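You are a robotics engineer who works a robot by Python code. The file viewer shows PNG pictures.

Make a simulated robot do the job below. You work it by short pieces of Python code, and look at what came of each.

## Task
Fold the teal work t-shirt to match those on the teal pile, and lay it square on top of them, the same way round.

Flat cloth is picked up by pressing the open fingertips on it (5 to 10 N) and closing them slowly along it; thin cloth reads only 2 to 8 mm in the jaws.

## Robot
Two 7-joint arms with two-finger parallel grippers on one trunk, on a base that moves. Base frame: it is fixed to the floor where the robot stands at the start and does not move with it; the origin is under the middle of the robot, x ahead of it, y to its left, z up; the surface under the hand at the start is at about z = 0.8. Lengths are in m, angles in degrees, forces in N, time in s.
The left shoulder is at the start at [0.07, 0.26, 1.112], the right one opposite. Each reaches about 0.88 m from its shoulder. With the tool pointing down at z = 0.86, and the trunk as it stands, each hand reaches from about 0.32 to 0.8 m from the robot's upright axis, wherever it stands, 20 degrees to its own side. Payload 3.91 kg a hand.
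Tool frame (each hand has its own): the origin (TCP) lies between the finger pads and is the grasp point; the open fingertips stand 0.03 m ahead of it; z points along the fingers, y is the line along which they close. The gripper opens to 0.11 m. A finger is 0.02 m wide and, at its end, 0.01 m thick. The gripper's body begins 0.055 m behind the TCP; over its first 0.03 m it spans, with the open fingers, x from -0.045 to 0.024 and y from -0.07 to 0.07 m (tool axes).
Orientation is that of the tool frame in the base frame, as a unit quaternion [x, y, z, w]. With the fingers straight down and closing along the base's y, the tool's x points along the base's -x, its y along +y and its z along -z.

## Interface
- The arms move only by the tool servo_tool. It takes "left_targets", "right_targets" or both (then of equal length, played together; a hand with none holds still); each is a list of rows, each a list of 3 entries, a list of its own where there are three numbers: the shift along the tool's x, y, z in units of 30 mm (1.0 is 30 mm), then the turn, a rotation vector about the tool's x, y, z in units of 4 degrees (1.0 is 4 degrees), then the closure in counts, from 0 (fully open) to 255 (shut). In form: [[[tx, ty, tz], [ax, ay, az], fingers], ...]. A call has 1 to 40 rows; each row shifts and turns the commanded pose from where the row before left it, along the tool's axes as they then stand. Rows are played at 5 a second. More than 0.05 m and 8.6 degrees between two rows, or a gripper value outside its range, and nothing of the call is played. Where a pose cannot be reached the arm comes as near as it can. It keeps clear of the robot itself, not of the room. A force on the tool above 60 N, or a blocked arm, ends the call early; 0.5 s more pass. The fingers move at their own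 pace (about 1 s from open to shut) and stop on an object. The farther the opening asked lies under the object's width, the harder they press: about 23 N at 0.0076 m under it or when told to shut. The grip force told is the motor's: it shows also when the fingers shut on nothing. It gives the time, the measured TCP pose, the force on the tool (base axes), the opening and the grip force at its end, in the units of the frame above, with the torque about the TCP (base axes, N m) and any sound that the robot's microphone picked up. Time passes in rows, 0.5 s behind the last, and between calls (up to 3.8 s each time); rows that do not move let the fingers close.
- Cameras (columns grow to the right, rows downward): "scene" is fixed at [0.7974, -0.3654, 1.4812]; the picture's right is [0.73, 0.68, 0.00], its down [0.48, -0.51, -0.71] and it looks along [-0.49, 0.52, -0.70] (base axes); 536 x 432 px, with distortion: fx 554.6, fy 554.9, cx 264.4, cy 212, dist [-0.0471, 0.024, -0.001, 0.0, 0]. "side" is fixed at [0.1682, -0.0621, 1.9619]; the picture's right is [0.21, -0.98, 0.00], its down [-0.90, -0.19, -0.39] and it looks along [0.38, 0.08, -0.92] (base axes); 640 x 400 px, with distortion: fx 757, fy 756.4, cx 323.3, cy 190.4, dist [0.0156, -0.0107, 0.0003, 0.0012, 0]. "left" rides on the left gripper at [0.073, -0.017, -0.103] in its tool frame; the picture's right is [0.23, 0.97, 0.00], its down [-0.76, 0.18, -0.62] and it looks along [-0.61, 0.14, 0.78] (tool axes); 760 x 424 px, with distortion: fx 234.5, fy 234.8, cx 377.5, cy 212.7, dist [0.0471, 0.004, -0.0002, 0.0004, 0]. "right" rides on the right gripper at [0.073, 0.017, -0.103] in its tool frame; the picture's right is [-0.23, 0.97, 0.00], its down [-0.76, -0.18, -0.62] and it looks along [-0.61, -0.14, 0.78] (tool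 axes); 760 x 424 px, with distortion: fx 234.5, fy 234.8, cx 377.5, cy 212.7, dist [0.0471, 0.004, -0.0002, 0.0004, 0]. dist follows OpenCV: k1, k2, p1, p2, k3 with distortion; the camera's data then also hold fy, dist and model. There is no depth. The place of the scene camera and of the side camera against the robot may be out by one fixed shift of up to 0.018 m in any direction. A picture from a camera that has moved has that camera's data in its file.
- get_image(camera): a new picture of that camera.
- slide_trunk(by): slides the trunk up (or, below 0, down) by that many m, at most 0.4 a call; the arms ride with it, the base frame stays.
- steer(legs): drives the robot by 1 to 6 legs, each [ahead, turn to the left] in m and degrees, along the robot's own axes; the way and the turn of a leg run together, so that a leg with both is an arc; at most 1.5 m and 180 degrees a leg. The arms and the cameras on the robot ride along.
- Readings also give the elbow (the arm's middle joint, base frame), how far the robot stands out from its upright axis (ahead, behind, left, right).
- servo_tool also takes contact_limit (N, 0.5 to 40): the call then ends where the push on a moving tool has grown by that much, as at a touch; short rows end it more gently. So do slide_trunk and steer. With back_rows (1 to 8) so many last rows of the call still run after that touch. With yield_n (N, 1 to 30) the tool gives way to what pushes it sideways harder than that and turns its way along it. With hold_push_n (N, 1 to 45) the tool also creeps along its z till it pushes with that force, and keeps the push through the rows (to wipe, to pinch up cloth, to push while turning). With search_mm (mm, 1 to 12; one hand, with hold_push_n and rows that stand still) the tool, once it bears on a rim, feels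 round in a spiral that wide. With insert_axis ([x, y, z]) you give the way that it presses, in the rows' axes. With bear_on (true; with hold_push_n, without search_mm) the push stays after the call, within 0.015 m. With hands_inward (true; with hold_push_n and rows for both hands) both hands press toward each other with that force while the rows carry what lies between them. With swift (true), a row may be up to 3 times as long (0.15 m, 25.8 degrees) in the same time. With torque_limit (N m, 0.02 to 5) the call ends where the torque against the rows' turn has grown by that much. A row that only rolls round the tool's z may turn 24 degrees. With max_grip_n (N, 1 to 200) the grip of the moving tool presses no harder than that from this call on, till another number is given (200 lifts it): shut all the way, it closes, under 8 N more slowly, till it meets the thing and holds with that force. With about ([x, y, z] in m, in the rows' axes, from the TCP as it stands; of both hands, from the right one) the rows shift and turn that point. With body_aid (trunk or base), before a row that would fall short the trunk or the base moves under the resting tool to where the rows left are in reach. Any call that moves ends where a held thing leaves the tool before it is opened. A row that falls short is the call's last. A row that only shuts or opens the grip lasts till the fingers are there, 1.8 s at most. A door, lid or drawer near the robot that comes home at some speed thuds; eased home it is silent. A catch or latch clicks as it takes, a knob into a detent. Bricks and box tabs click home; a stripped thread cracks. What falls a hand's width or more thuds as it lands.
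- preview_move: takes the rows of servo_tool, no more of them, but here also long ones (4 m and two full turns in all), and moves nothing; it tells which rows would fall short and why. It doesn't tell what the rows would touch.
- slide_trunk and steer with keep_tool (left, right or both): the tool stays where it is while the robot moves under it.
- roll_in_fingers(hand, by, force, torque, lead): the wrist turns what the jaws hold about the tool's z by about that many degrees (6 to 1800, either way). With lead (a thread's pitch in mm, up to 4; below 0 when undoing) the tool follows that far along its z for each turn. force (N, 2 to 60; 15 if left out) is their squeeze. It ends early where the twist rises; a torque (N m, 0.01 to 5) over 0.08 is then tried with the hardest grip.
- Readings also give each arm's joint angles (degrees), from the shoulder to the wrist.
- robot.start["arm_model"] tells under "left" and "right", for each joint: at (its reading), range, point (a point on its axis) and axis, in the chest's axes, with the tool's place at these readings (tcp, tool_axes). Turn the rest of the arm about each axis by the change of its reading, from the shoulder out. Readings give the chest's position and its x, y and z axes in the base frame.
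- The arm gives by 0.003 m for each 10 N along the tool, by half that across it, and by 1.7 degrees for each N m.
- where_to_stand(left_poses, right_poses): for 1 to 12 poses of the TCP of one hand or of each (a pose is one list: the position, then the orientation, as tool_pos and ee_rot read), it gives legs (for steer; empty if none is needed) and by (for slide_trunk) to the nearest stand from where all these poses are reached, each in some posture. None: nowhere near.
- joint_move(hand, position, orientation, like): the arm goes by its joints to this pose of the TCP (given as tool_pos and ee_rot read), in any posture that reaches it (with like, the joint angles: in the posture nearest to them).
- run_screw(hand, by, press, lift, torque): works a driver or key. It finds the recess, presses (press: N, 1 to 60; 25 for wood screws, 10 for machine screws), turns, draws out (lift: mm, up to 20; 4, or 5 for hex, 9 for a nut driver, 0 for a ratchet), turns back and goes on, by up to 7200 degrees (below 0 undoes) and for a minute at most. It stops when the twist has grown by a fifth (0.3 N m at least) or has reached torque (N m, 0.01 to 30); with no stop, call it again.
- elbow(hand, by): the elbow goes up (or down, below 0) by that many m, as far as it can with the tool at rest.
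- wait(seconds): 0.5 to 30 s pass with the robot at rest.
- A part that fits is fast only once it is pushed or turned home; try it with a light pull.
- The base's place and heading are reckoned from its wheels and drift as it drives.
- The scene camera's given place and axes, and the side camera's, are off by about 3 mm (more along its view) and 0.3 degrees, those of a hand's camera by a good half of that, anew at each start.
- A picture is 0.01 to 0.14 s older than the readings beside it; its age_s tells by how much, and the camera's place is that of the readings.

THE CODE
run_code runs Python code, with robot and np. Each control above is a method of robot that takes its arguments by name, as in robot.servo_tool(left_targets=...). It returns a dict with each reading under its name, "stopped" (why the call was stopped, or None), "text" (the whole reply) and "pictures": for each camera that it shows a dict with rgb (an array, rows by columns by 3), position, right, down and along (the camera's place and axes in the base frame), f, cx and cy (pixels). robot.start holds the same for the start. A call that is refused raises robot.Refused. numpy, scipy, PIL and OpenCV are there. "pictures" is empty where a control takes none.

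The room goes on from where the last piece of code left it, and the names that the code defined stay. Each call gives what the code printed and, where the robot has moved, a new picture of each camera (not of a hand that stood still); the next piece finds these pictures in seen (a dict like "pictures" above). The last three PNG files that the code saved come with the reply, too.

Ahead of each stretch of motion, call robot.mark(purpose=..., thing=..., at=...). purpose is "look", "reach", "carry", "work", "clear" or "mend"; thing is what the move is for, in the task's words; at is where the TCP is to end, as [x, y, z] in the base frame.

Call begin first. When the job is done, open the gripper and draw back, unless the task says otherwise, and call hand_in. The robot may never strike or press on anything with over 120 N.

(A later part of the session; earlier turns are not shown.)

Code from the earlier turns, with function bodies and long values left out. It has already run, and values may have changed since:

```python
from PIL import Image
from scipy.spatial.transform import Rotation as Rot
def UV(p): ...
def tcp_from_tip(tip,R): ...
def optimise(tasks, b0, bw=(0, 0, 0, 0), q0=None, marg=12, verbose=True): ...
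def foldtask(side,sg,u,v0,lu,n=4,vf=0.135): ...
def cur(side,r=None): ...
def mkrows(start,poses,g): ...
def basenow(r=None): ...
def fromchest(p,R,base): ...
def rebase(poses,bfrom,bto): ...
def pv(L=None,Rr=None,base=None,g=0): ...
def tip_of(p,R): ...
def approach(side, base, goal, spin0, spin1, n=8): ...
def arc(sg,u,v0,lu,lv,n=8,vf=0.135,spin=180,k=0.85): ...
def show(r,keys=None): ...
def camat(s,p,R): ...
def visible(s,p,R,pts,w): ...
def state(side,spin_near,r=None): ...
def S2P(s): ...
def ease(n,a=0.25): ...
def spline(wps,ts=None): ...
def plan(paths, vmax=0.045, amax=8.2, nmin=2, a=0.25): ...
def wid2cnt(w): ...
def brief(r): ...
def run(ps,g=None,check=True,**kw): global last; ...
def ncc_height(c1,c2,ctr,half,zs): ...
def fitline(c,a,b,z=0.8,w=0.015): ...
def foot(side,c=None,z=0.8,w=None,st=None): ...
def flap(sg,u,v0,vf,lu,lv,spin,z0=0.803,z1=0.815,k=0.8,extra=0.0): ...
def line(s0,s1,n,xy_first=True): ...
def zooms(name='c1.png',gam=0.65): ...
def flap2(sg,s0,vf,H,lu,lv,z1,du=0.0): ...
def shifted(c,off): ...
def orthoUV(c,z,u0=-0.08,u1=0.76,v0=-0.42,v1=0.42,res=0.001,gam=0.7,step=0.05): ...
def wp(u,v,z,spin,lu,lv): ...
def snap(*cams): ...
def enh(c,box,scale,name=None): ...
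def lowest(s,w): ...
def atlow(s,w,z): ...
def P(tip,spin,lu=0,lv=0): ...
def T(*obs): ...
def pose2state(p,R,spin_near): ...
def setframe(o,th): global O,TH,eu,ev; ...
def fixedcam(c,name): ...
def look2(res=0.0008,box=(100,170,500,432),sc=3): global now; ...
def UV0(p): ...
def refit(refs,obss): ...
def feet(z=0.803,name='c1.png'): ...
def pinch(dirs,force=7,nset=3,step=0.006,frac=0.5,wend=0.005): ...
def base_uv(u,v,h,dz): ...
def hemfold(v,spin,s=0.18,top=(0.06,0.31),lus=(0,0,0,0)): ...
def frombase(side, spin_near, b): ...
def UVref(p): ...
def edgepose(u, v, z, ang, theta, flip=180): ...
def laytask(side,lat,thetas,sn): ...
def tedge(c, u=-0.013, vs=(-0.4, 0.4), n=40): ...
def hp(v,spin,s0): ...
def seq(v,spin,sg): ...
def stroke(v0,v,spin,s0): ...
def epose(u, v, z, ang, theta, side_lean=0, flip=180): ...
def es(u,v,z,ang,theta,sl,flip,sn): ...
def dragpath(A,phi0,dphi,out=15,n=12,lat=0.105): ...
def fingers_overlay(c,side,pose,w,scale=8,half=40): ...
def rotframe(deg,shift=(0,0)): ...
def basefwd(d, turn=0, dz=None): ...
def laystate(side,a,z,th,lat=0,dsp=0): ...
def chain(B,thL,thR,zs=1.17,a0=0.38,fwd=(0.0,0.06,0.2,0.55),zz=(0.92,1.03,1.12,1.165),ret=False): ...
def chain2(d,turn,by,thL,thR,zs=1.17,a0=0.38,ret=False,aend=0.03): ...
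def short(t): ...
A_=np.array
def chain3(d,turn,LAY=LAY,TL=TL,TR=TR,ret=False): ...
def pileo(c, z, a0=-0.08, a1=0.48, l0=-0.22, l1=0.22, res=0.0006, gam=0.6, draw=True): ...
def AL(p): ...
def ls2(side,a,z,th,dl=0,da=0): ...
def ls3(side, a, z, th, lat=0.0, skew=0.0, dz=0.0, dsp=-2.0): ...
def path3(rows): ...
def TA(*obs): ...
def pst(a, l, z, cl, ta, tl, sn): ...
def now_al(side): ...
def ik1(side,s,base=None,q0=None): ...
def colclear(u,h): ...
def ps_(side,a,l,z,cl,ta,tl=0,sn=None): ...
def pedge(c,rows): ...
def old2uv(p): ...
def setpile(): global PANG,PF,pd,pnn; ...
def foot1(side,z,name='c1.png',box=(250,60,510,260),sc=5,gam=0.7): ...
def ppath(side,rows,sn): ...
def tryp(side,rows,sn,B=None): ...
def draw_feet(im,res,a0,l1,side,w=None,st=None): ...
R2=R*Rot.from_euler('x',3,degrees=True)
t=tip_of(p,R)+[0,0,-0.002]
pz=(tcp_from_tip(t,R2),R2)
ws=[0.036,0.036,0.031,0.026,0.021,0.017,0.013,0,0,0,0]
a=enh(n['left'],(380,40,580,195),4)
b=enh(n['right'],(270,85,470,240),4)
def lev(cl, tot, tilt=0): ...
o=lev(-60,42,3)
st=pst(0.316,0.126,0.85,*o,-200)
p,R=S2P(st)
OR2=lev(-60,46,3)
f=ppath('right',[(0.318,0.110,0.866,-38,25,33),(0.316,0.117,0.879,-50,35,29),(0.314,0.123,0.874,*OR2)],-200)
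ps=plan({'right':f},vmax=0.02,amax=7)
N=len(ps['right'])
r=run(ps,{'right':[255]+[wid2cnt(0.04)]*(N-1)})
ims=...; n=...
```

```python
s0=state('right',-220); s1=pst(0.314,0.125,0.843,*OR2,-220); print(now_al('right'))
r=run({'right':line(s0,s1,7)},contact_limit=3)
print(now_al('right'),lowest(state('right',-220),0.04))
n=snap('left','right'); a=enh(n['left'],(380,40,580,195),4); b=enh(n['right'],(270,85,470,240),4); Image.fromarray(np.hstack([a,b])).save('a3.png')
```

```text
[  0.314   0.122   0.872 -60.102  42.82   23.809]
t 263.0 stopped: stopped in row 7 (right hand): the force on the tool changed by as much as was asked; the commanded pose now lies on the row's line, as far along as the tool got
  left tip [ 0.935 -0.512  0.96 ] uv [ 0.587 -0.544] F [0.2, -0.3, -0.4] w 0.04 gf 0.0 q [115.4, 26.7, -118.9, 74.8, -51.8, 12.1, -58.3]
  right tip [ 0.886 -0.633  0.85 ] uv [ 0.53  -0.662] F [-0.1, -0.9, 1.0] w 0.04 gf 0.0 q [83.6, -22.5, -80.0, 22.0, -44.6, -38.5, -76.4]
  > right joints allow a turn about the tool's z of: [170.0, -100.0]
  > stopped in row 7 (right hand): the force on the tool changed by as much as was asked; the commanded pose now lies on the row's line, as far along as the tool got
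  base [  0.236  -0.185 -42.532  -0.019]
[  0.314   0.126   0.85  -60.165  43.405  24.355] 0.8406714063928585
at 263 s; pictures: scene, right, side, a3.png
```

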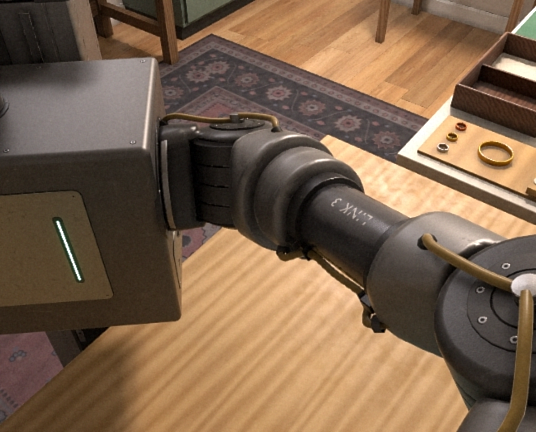

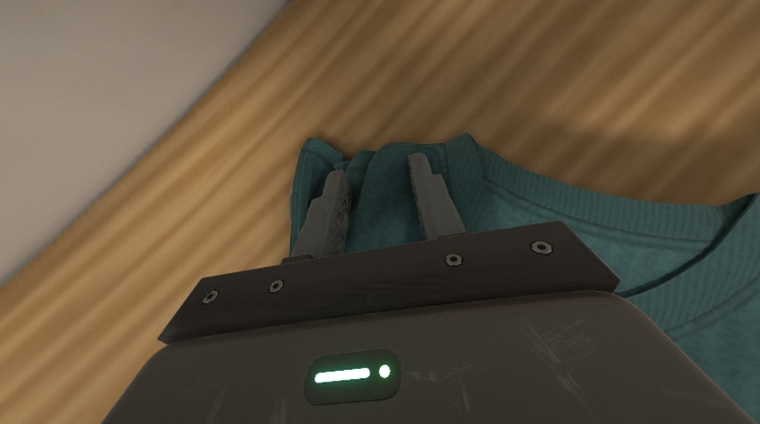

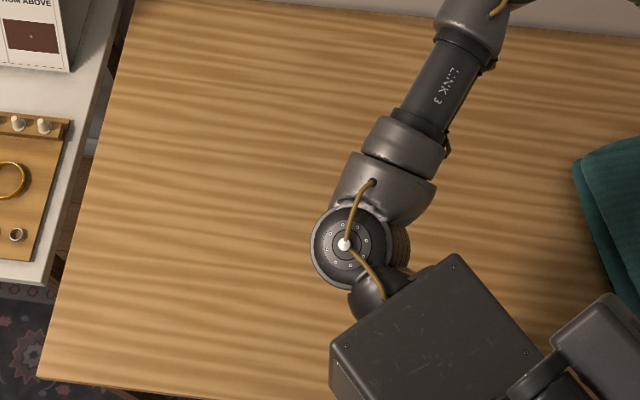

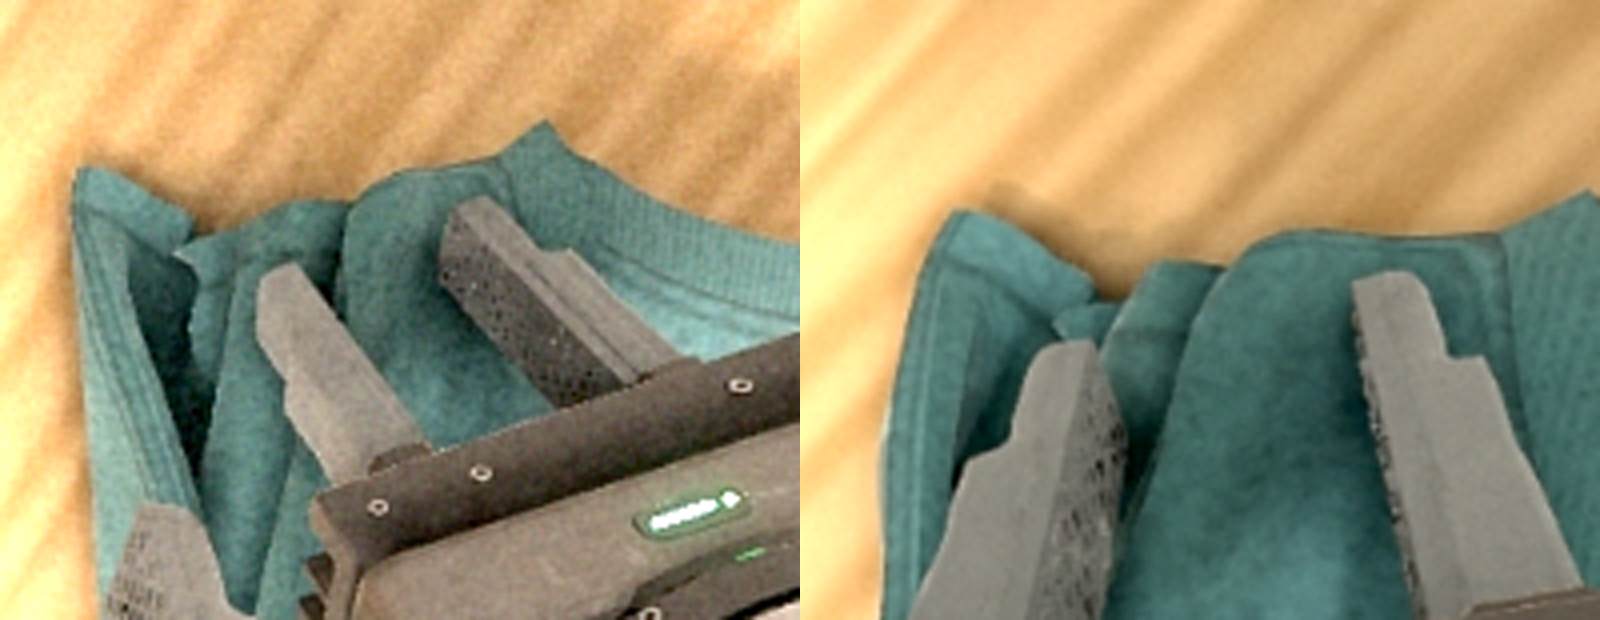

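```python
p,R=cur('right'); y=R.apply([0,1,0]); y[2]=0; y/=np.linalg.norm(y); p=p+[0,0,-0.001]
ws=[0.04,0.034,0.028,0.023,0.018,0.013,0,0,0]
P_=[(p+y*0.47*(0.04-max(w,0.005))+np.array([0,0,0.0008*(0.04-max(w,0.005))/0.035]),R) for w in ws]
r=run({'right':P_},{'right':[wid2cnt(w) for w in ws]})
print(now_al('right'))
n=snap('left','right'); a=enh(n['left'],(380,40,580,195),4); b=enh(n['right'],(270,85,470,240),4); Image.fromarray(np.hstack([a,b])).save('a3.png')
```

```text
t 265.0 stopped: None
  left tip [ 0.935 -0.512  0.96 ] uv [ 0.588 -0.544] F [-0.1, -0.5, -0.5] w 0.04 gf 0.1 q [115.4, 26.7, -118.9, 74.8, -51.8, 12.1, -58.3]
  right tip [ 0.877 -0.647  0.851] uv [ 0.52  -0.675] F [-0.4, 0.8, 2.3] w 0.0048 gf 23.6 q [83.5, -18.0, -80.7, 29.4, -47.0, -39.4, -72.7]
  > right joints allow a turn about the tool's z of: [180.0, -130.0]
  base [  0.236  -0.185 -42.524  -0.019]
[  0.323   0.112   0.851 -59.969  43.282  24.887]
at 265 s; pictures: scene, right, side, a3.png
```

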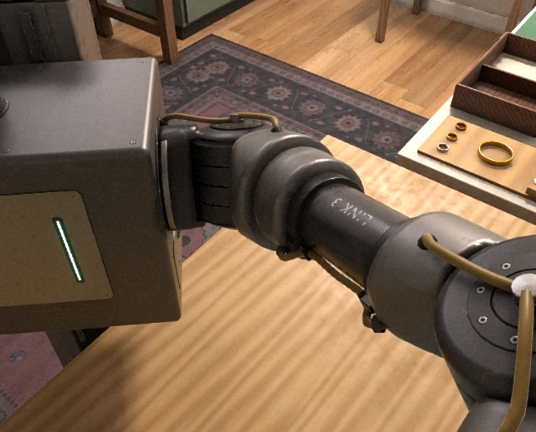

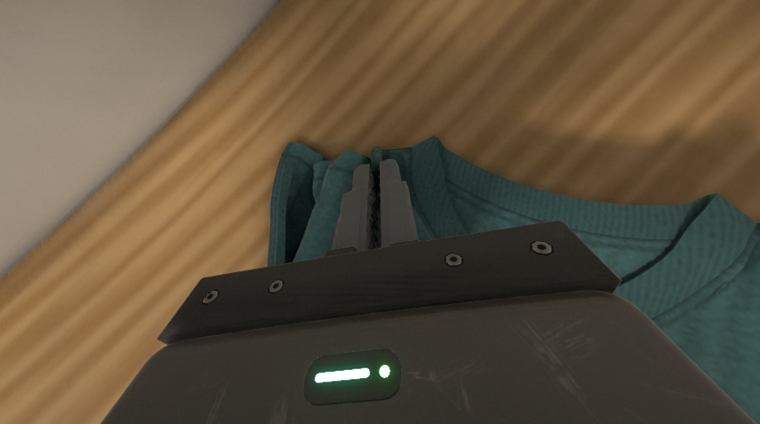

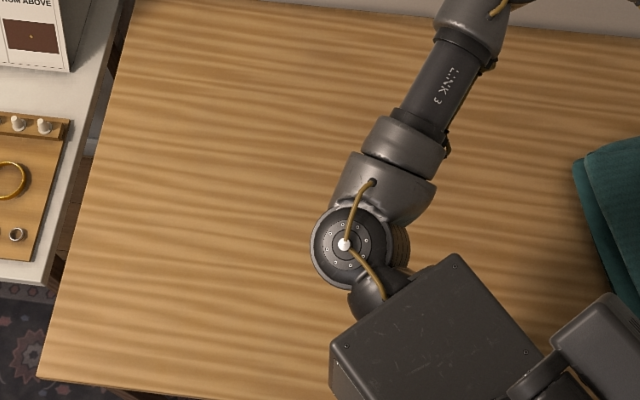

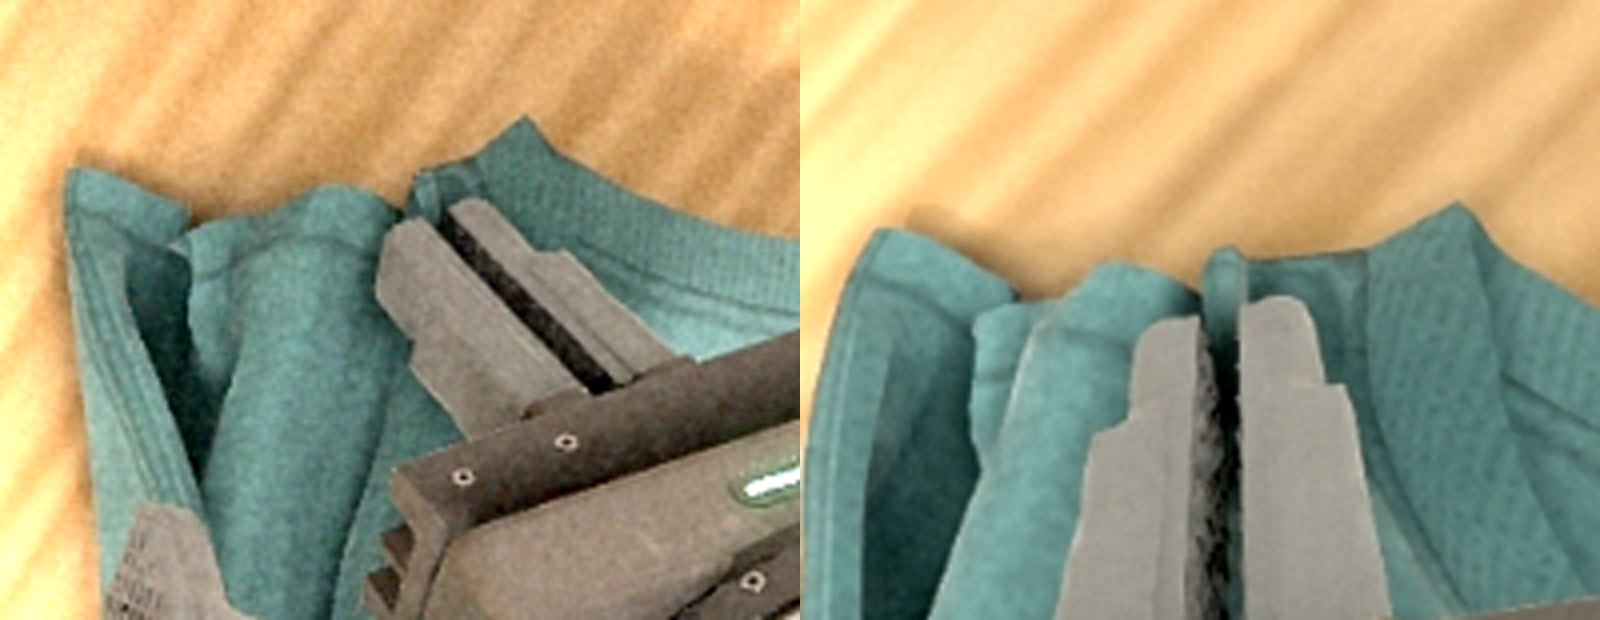

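```python
c0_=now_al('right'); CORN=c0_.copy()
def peel(d,h,o=None): return (c0_[0]-0.5*d,c0_[1]-0.866*d,c0_[2]+h,*(o or OR2))
f=ppath('right',[peel(0.008,0.02),peel(0.04,0.052),peel(0.085,0.07,(-60,41,24)),peel(0.13,0.072,(-60,39,23)),peel(0.175,0.066,(-60,37,22))],-220)
ps=plan({'right':f},vmax=0.018); print(len(ps['right']))
r=run(ps); print(now_al('right'))
n=snap('left','right'); enh(n['left'],(360,30,760,330),4,'a2.png')
Image.fromarray(pileo(n['left'],0.845,0.08,0.40,-0.08,0.25,0.0004)).save('a1.png')
```

```text
15
t 268.5 stopped: None
  left tip [ 0.935 -0.512  0.96 ] uv [ 0.587 -0.545] F [0.3, -0.5, -0.3] w 0.04 gf 0.0 q [115.3, 26.7, -118.8, 74.8, -51.7, 12.0, -58.3]
  right tip [ 0.703 -0.632  0.916] uv [ 0.347 -0.648] F [-0.4, -0.7, -0.6] w 0.0047 gf 22.7 q [99.0, 5.6, -91.4, 91.8, -82.1, -31.0, -13.7]
  > right joints allow a turn about the tool's z of: [180.0, -180.0]
  base [  0.236  -0.185 -42.532  -0.018]
[  0.235  -0.04    0.916 -59.887  36.943  21.806]
at 269 s; pictures: scene, right, side, a2.png, a1.png
```

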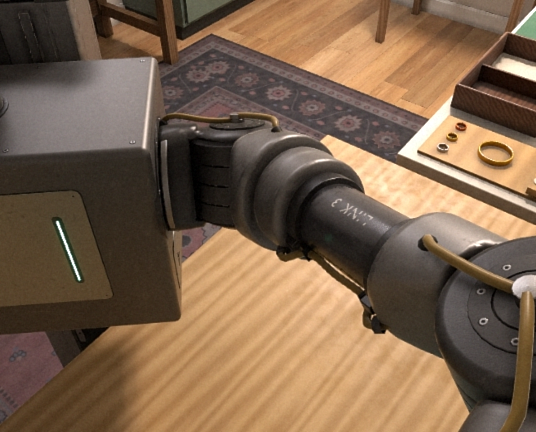

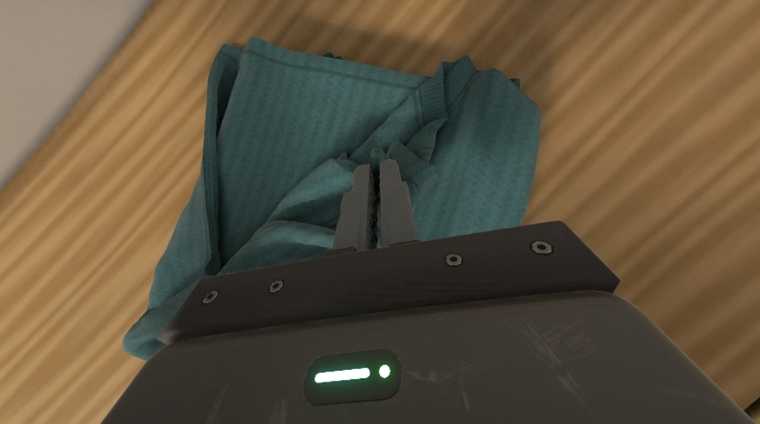

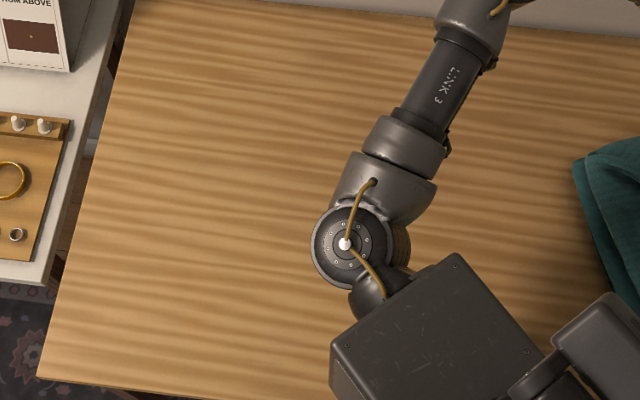

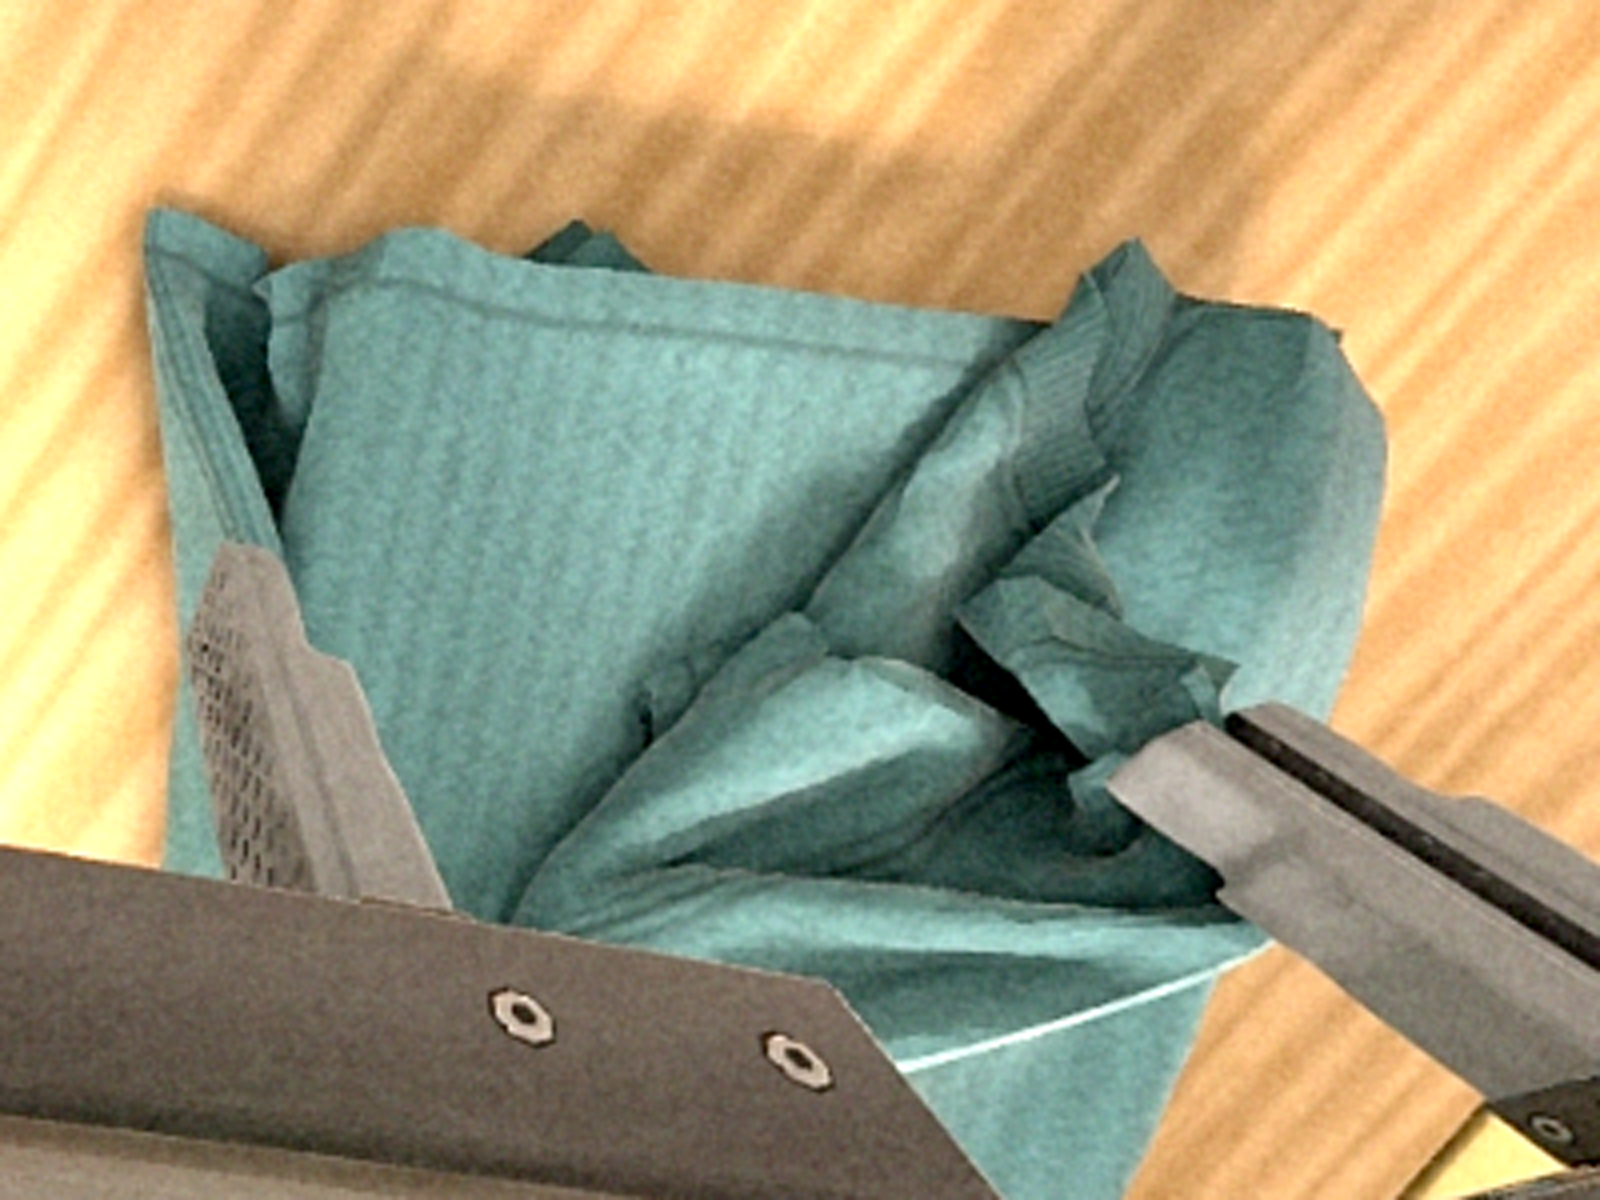

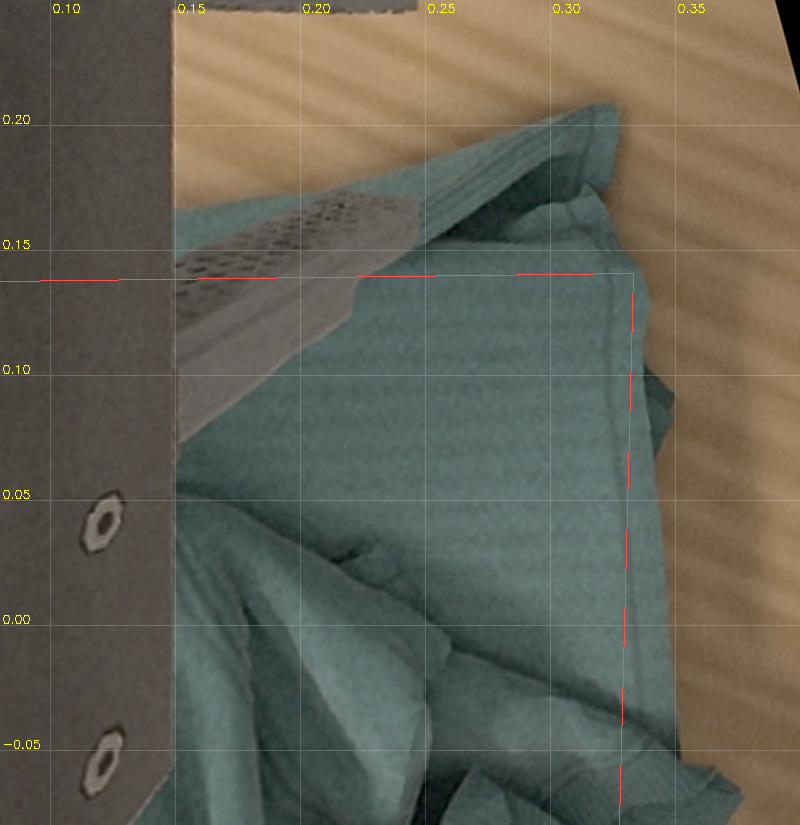

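```python
P29=n
print('flap tip',TA((n['left'],A_([400,82.])),(n['right'],A_([224.5,43.5]))))
OL=(-90,28,-3)
robot.mark(purpose='mend',thing='teal work t-shirt (far hem flap)',at=[float(x) for x in S2P(pst(0.333,0.204,0.805,*OL,110))[0]])
f=ppath('left',[(0.30,0.212,0.90,-90,29,-2),(0.331,0.206,0.86,*OL),(0.333,0.205,0.832,*OL)],110)
print(tryp('left',[(0.30,0.212,0.90,-90,29,-2),(0.331,0.206,0.86,*OL),(0.333,0.205,0.80,*OL)],110))
ps=plan({'left':f},vmax=0.03); print(len(ps['left']))
r=run(ps,{'left':wid2cnt(0.034)})
if r:
    n=snap('left','right')
    ims=[draw_feet(pileo(c,0.81,0.22,0.40,0.08,0.27,0.0003),0.0003,0.22,0.27,'left') for c in (n['left'],n['right'])]
    Image.fromarray(np.hstack(ims)).save('a1.png'); foot1('left',0.808)
```

```text
flap tip (array([0.338, 0.201, 0.808]), np.float64(3.6))
OK
8
t 271.4 stopped: None
  left tip [ 0.966 -0.616  0.832] uv [ 0.61  -0.651] F [-0.1, -0.7, -0.4] w 0.034 gf 0.1 q [93.1, 0.8, -132.9, 21.1, -39.2, 36.7, -64.1]
  right tip [ 0.703 -0.632  0.915] uv [ 0.347 -0.648] F [-0.1, -0.7, -0.7] w 0.0047 gf 23.0 q [98.9, 5.6, -91.4, 91.7, -82.0, -31.0, -13.9]
  > left joints allow a turn about the tool's z of: [120.0, -240.0]
  base [  0.236  -0.185 -42.532  -0.018]
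at 271 s; pictures: scene, left, side, a1.png, c1.png
```

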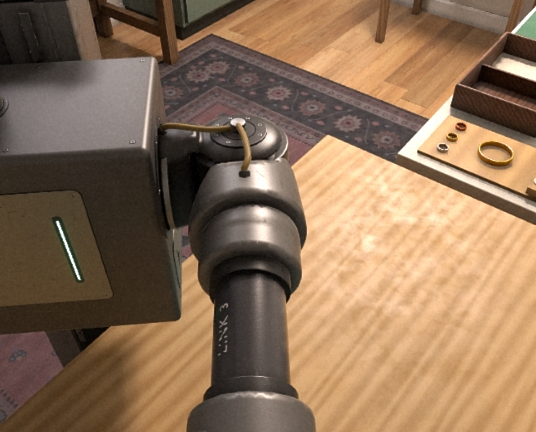

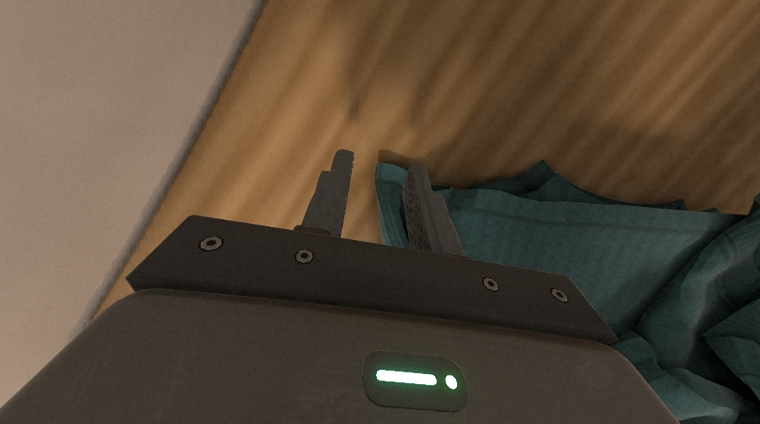

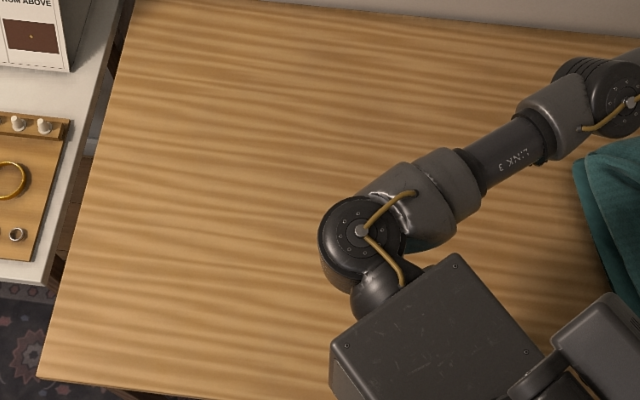

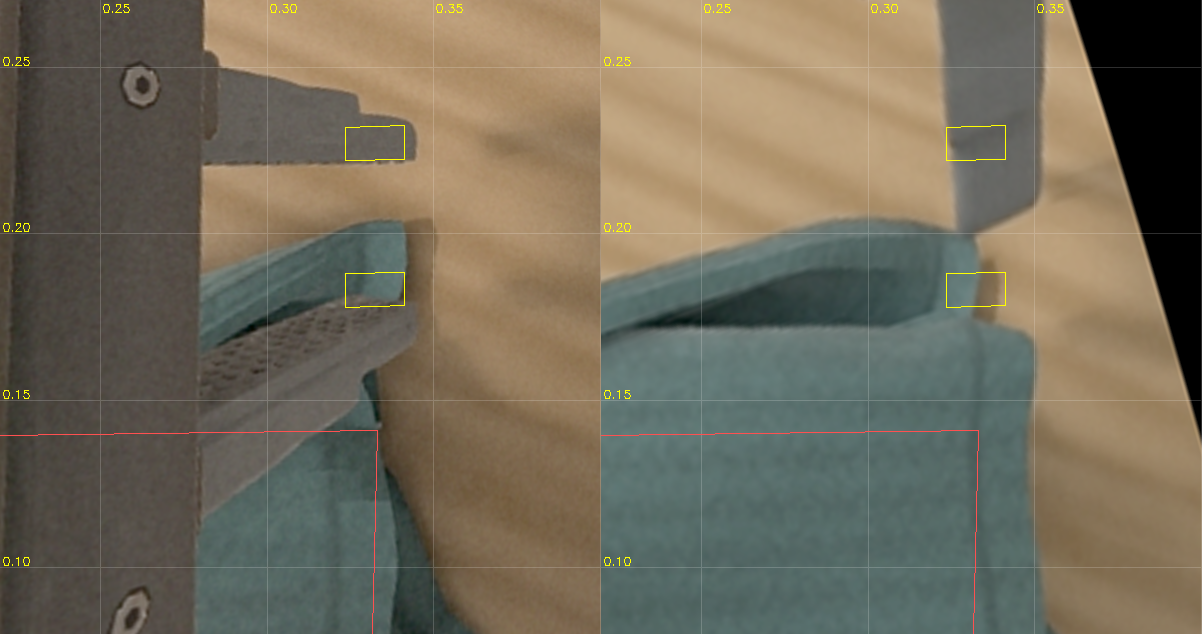

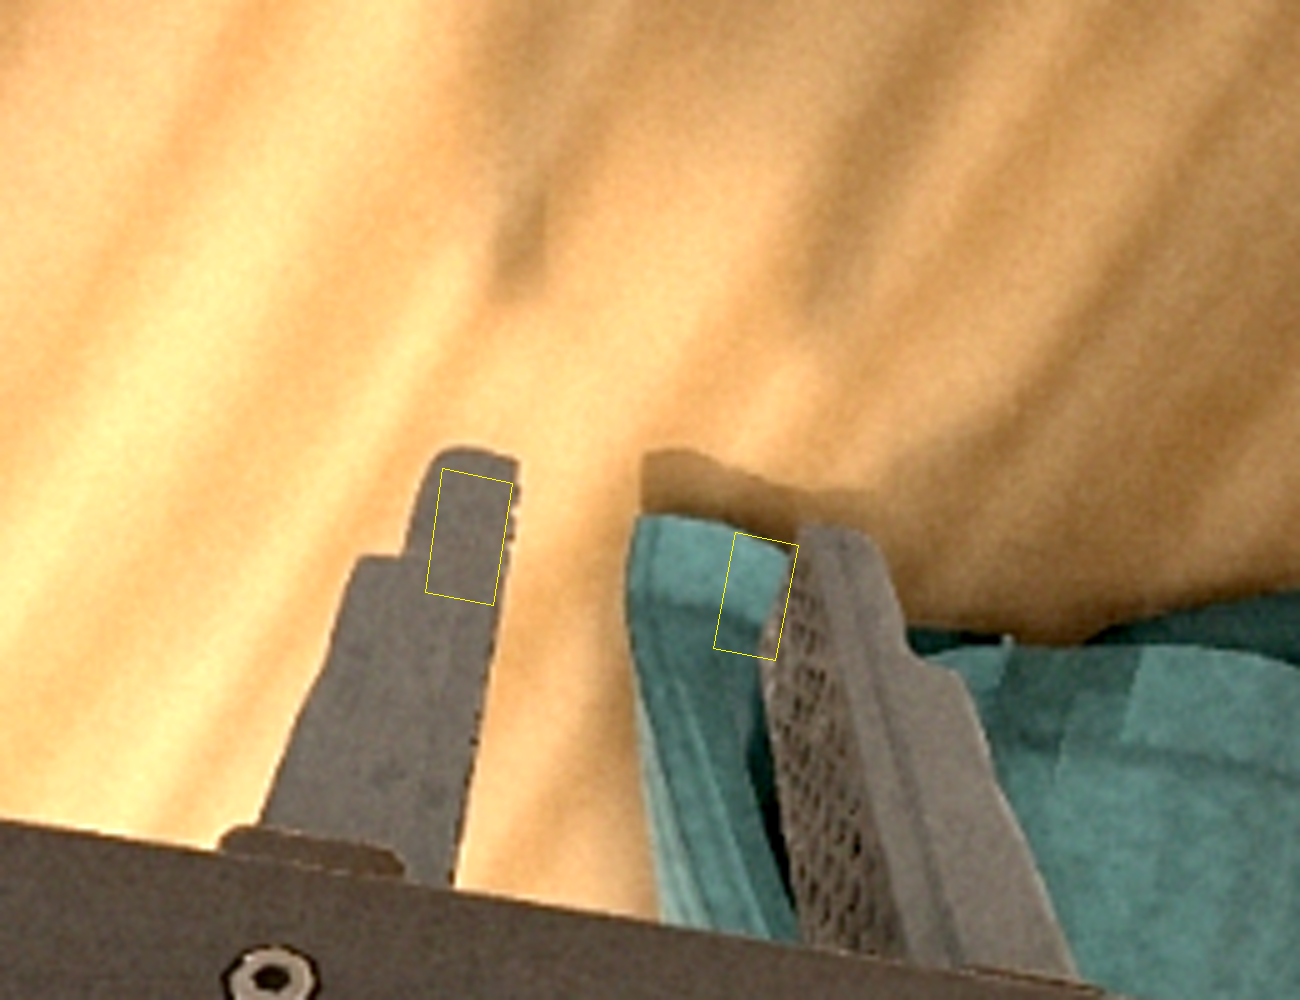

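```python
s0=state('left',110); s1=pst(0.331,0.198,0.799,*OL,110)
r=run({'left':line(s0,s1,7)},contact_limit=3)
print(now_al('left'),lowest(state('left',110),0.034)); foot1('left',None,'c0.png')
if lowest(state('left',110),0.034)<0.805:
    p,R=cur('left'); y=R.apply([0,1,0]); y[2]=0; y/=np.linalg.norm(y); p=p+[0,0,-0.001]
    ws=[0.034,0.028,0.023,0.018,0.013,0,0,0]
    r=run({'left':[(p+y*0.47*(0.034-max(w,0.004)),R) for w in ws]},{'left':[wid2cnt(w) for w in ws]})
    print(now_al('left')); foot1('left',None)
```

```text
t 273.4 stopped: stopped in row 7 (left hand): the force on the tool changed by as much as was asked; the commanded pose now lies on the row's line, as far along as the tool got
  left tip [ 0.959 -0.619  0.807] uv [ 0.603 -0.653] F [0.1, -0.6, 0.5] w 0.034 gf 0.1 q [91.0, 1.0, -131.1, 22.2, -38.5, 33.4, -64.4]
  right tip [ 0.703 -0.632  0.915] uv [ 0.347 -0.648] F [0.1, -0.9, -0.8] w 0.0047 gf 22.9 q [98.9, 5.6, -91.4, 91.7, -82.0, -31.0, -13.9]
  > left joints allow a turn about the tool's z of: [120.0, -240.0]
  > stopped in row 7 (left hand): the force on the tool changed by as much as was asked; the commanded pose now lies on the row's line, as far along as the tool got
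  base [  0.236  -0.185 -42.532  -0.019]
[  0.331   0.198   0.807 -90.015  28.07   -2.96 ] 0.8004711850036643
t 275.2 stopped: None
  left tip [ 0.948 -0.624  0.807] uv [ 0.592 -0.657] F [1.1, 0.2, 3.5] w 0.0035 gf 3.7 q [92.0, 2.2, -127.2, 27.2, -40.2, 28.2, -64.8]
  right tip [ 0.703 -0.632  0.916] uv [ 0.347 -0.648] F [-0.2, -0.7, -0.8] w 0.0047 gf 23.7 q [98.9, 5.6, -91.4, 91.7, -82.0, -31.0, -13.9]
  > left joints allow a turn about the tool's z of: [120.0, -240.0]
  base [  0.236  -0.185 -42.524  -0.018]
[  0.332   0.185   0.807 -89.815  28.443  -2.816]
at 275 s; pictures: scene, left, side, c0.png, c1.png
```

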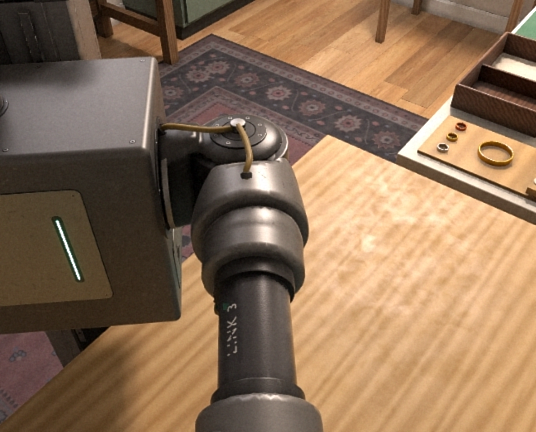

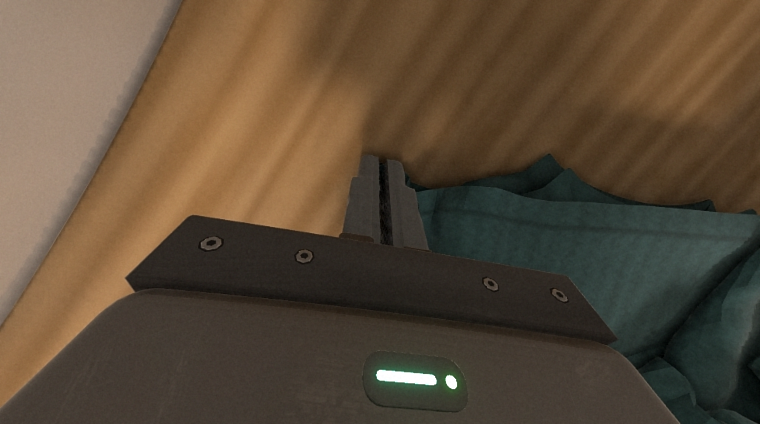

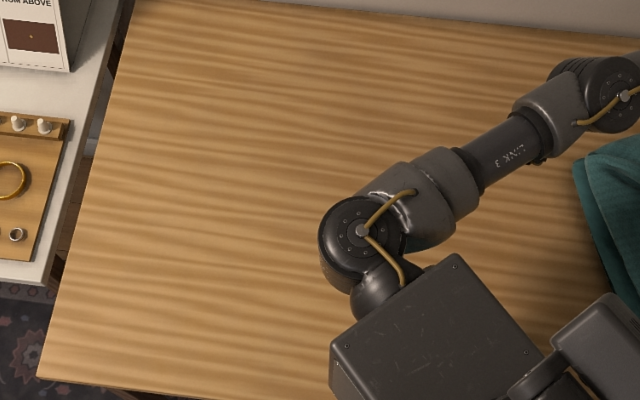

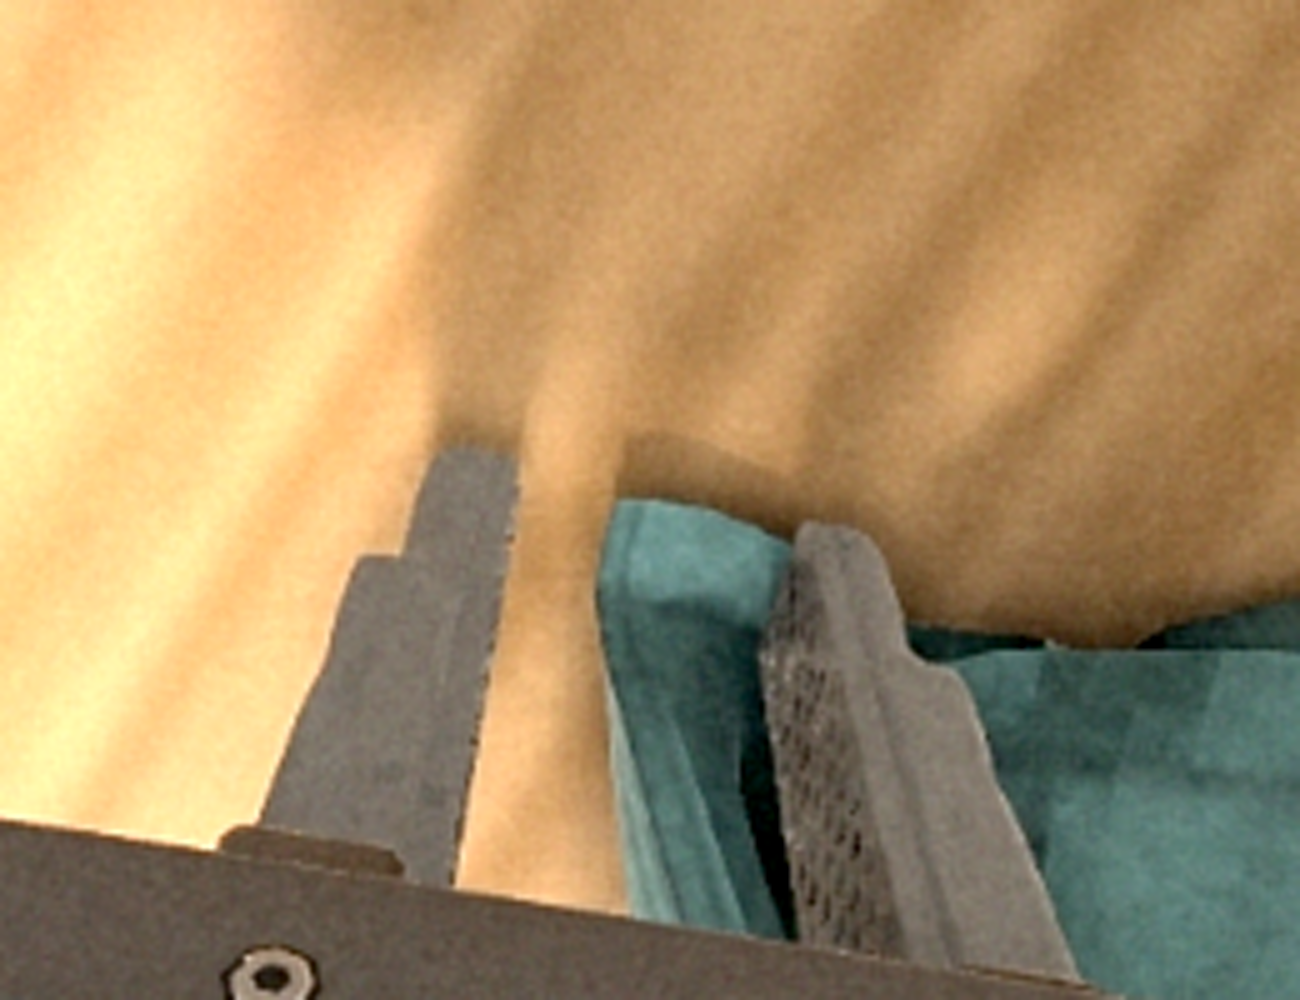

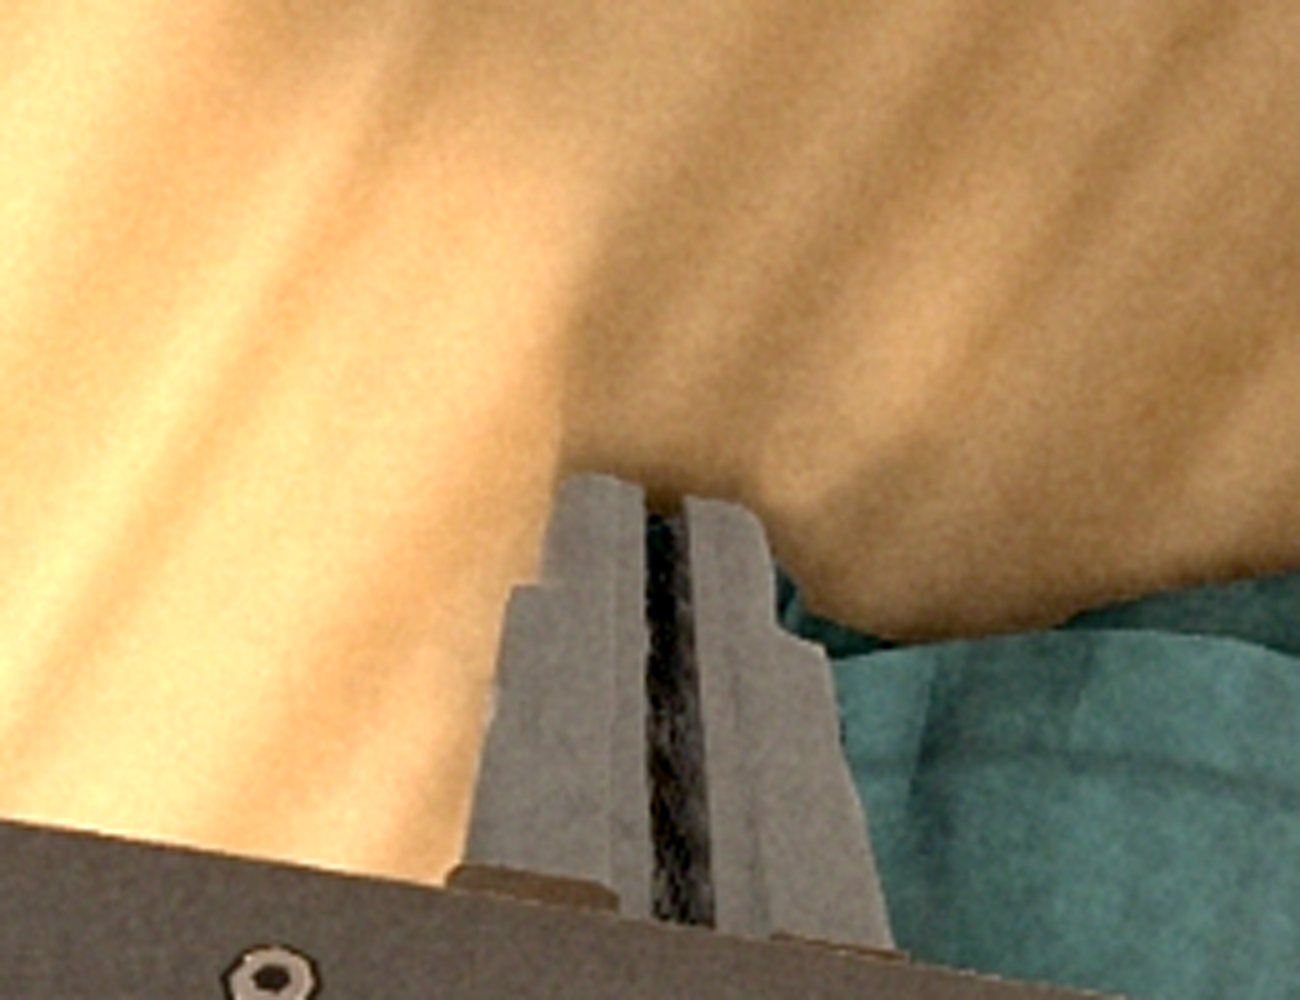

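```python
rows=[(0.332,0.189,0.83,-90,28,-3),(0.331,0.185,0.868,-90,28,-5),(0.329,0.158,0.90,-90,28,-9),(0.329,0.118,0.897,-90,28,-15),(0.330,0.092,0.872,-90,28,-20)]
print(tryp('left',rows+[(0.33,0.06,0.855,-90,28,-25)],110))
f=ppath('left',rows,110)
ps=plan({'left':f},vmax=0.016); print(len(ps['left']))
r=run(ps); print(now_al('left'))
n=snap('left','right'); a=enh(n['left'],(220,90,560,290),4); b=enh(n['right'],(110,10,450,370),4); Image.fromarray(a).save('a2.png'); Image.fromarray(b).save('a3.png')
Image.fromarray(np.hstack([pileo(c,0.845,0.0,0.40,-0.05,0.22,0.0005) for c in (n['left'],n['right'])])).save('a1.png')
```

```text
OK
16
t 278.9 stopped: None
  left tip [ 0.861 -0.663  0.87 ] uv [ 0.503 -0.69 ] F [-0.1, -0.3, -0.3] w 0.0022 gf 23.2 q [96.8, 3.1, -115.4, 33.6, -45.5, 34.6, -58.4]
  right tip [ 0.703 -0.633  0.915] uv [ 0.347 -0.648] F [-0.3, -0.6, -0.5] w 0.0047 gf 23.4 q [98.9, 5.6, -91.4, 91.7, -82.0, -31.0, -13.9]
  > left joints allow a turn about the tool's z of: [150.0, -240.0]
  base [  0.236  -0.185 -42.532  -0.018]
[  0.33    0.091   0.87  -90.02   27.778 -20.134]
at 279 s; pictures: scene, left, side, a2.png, a3.png, a1.png
```

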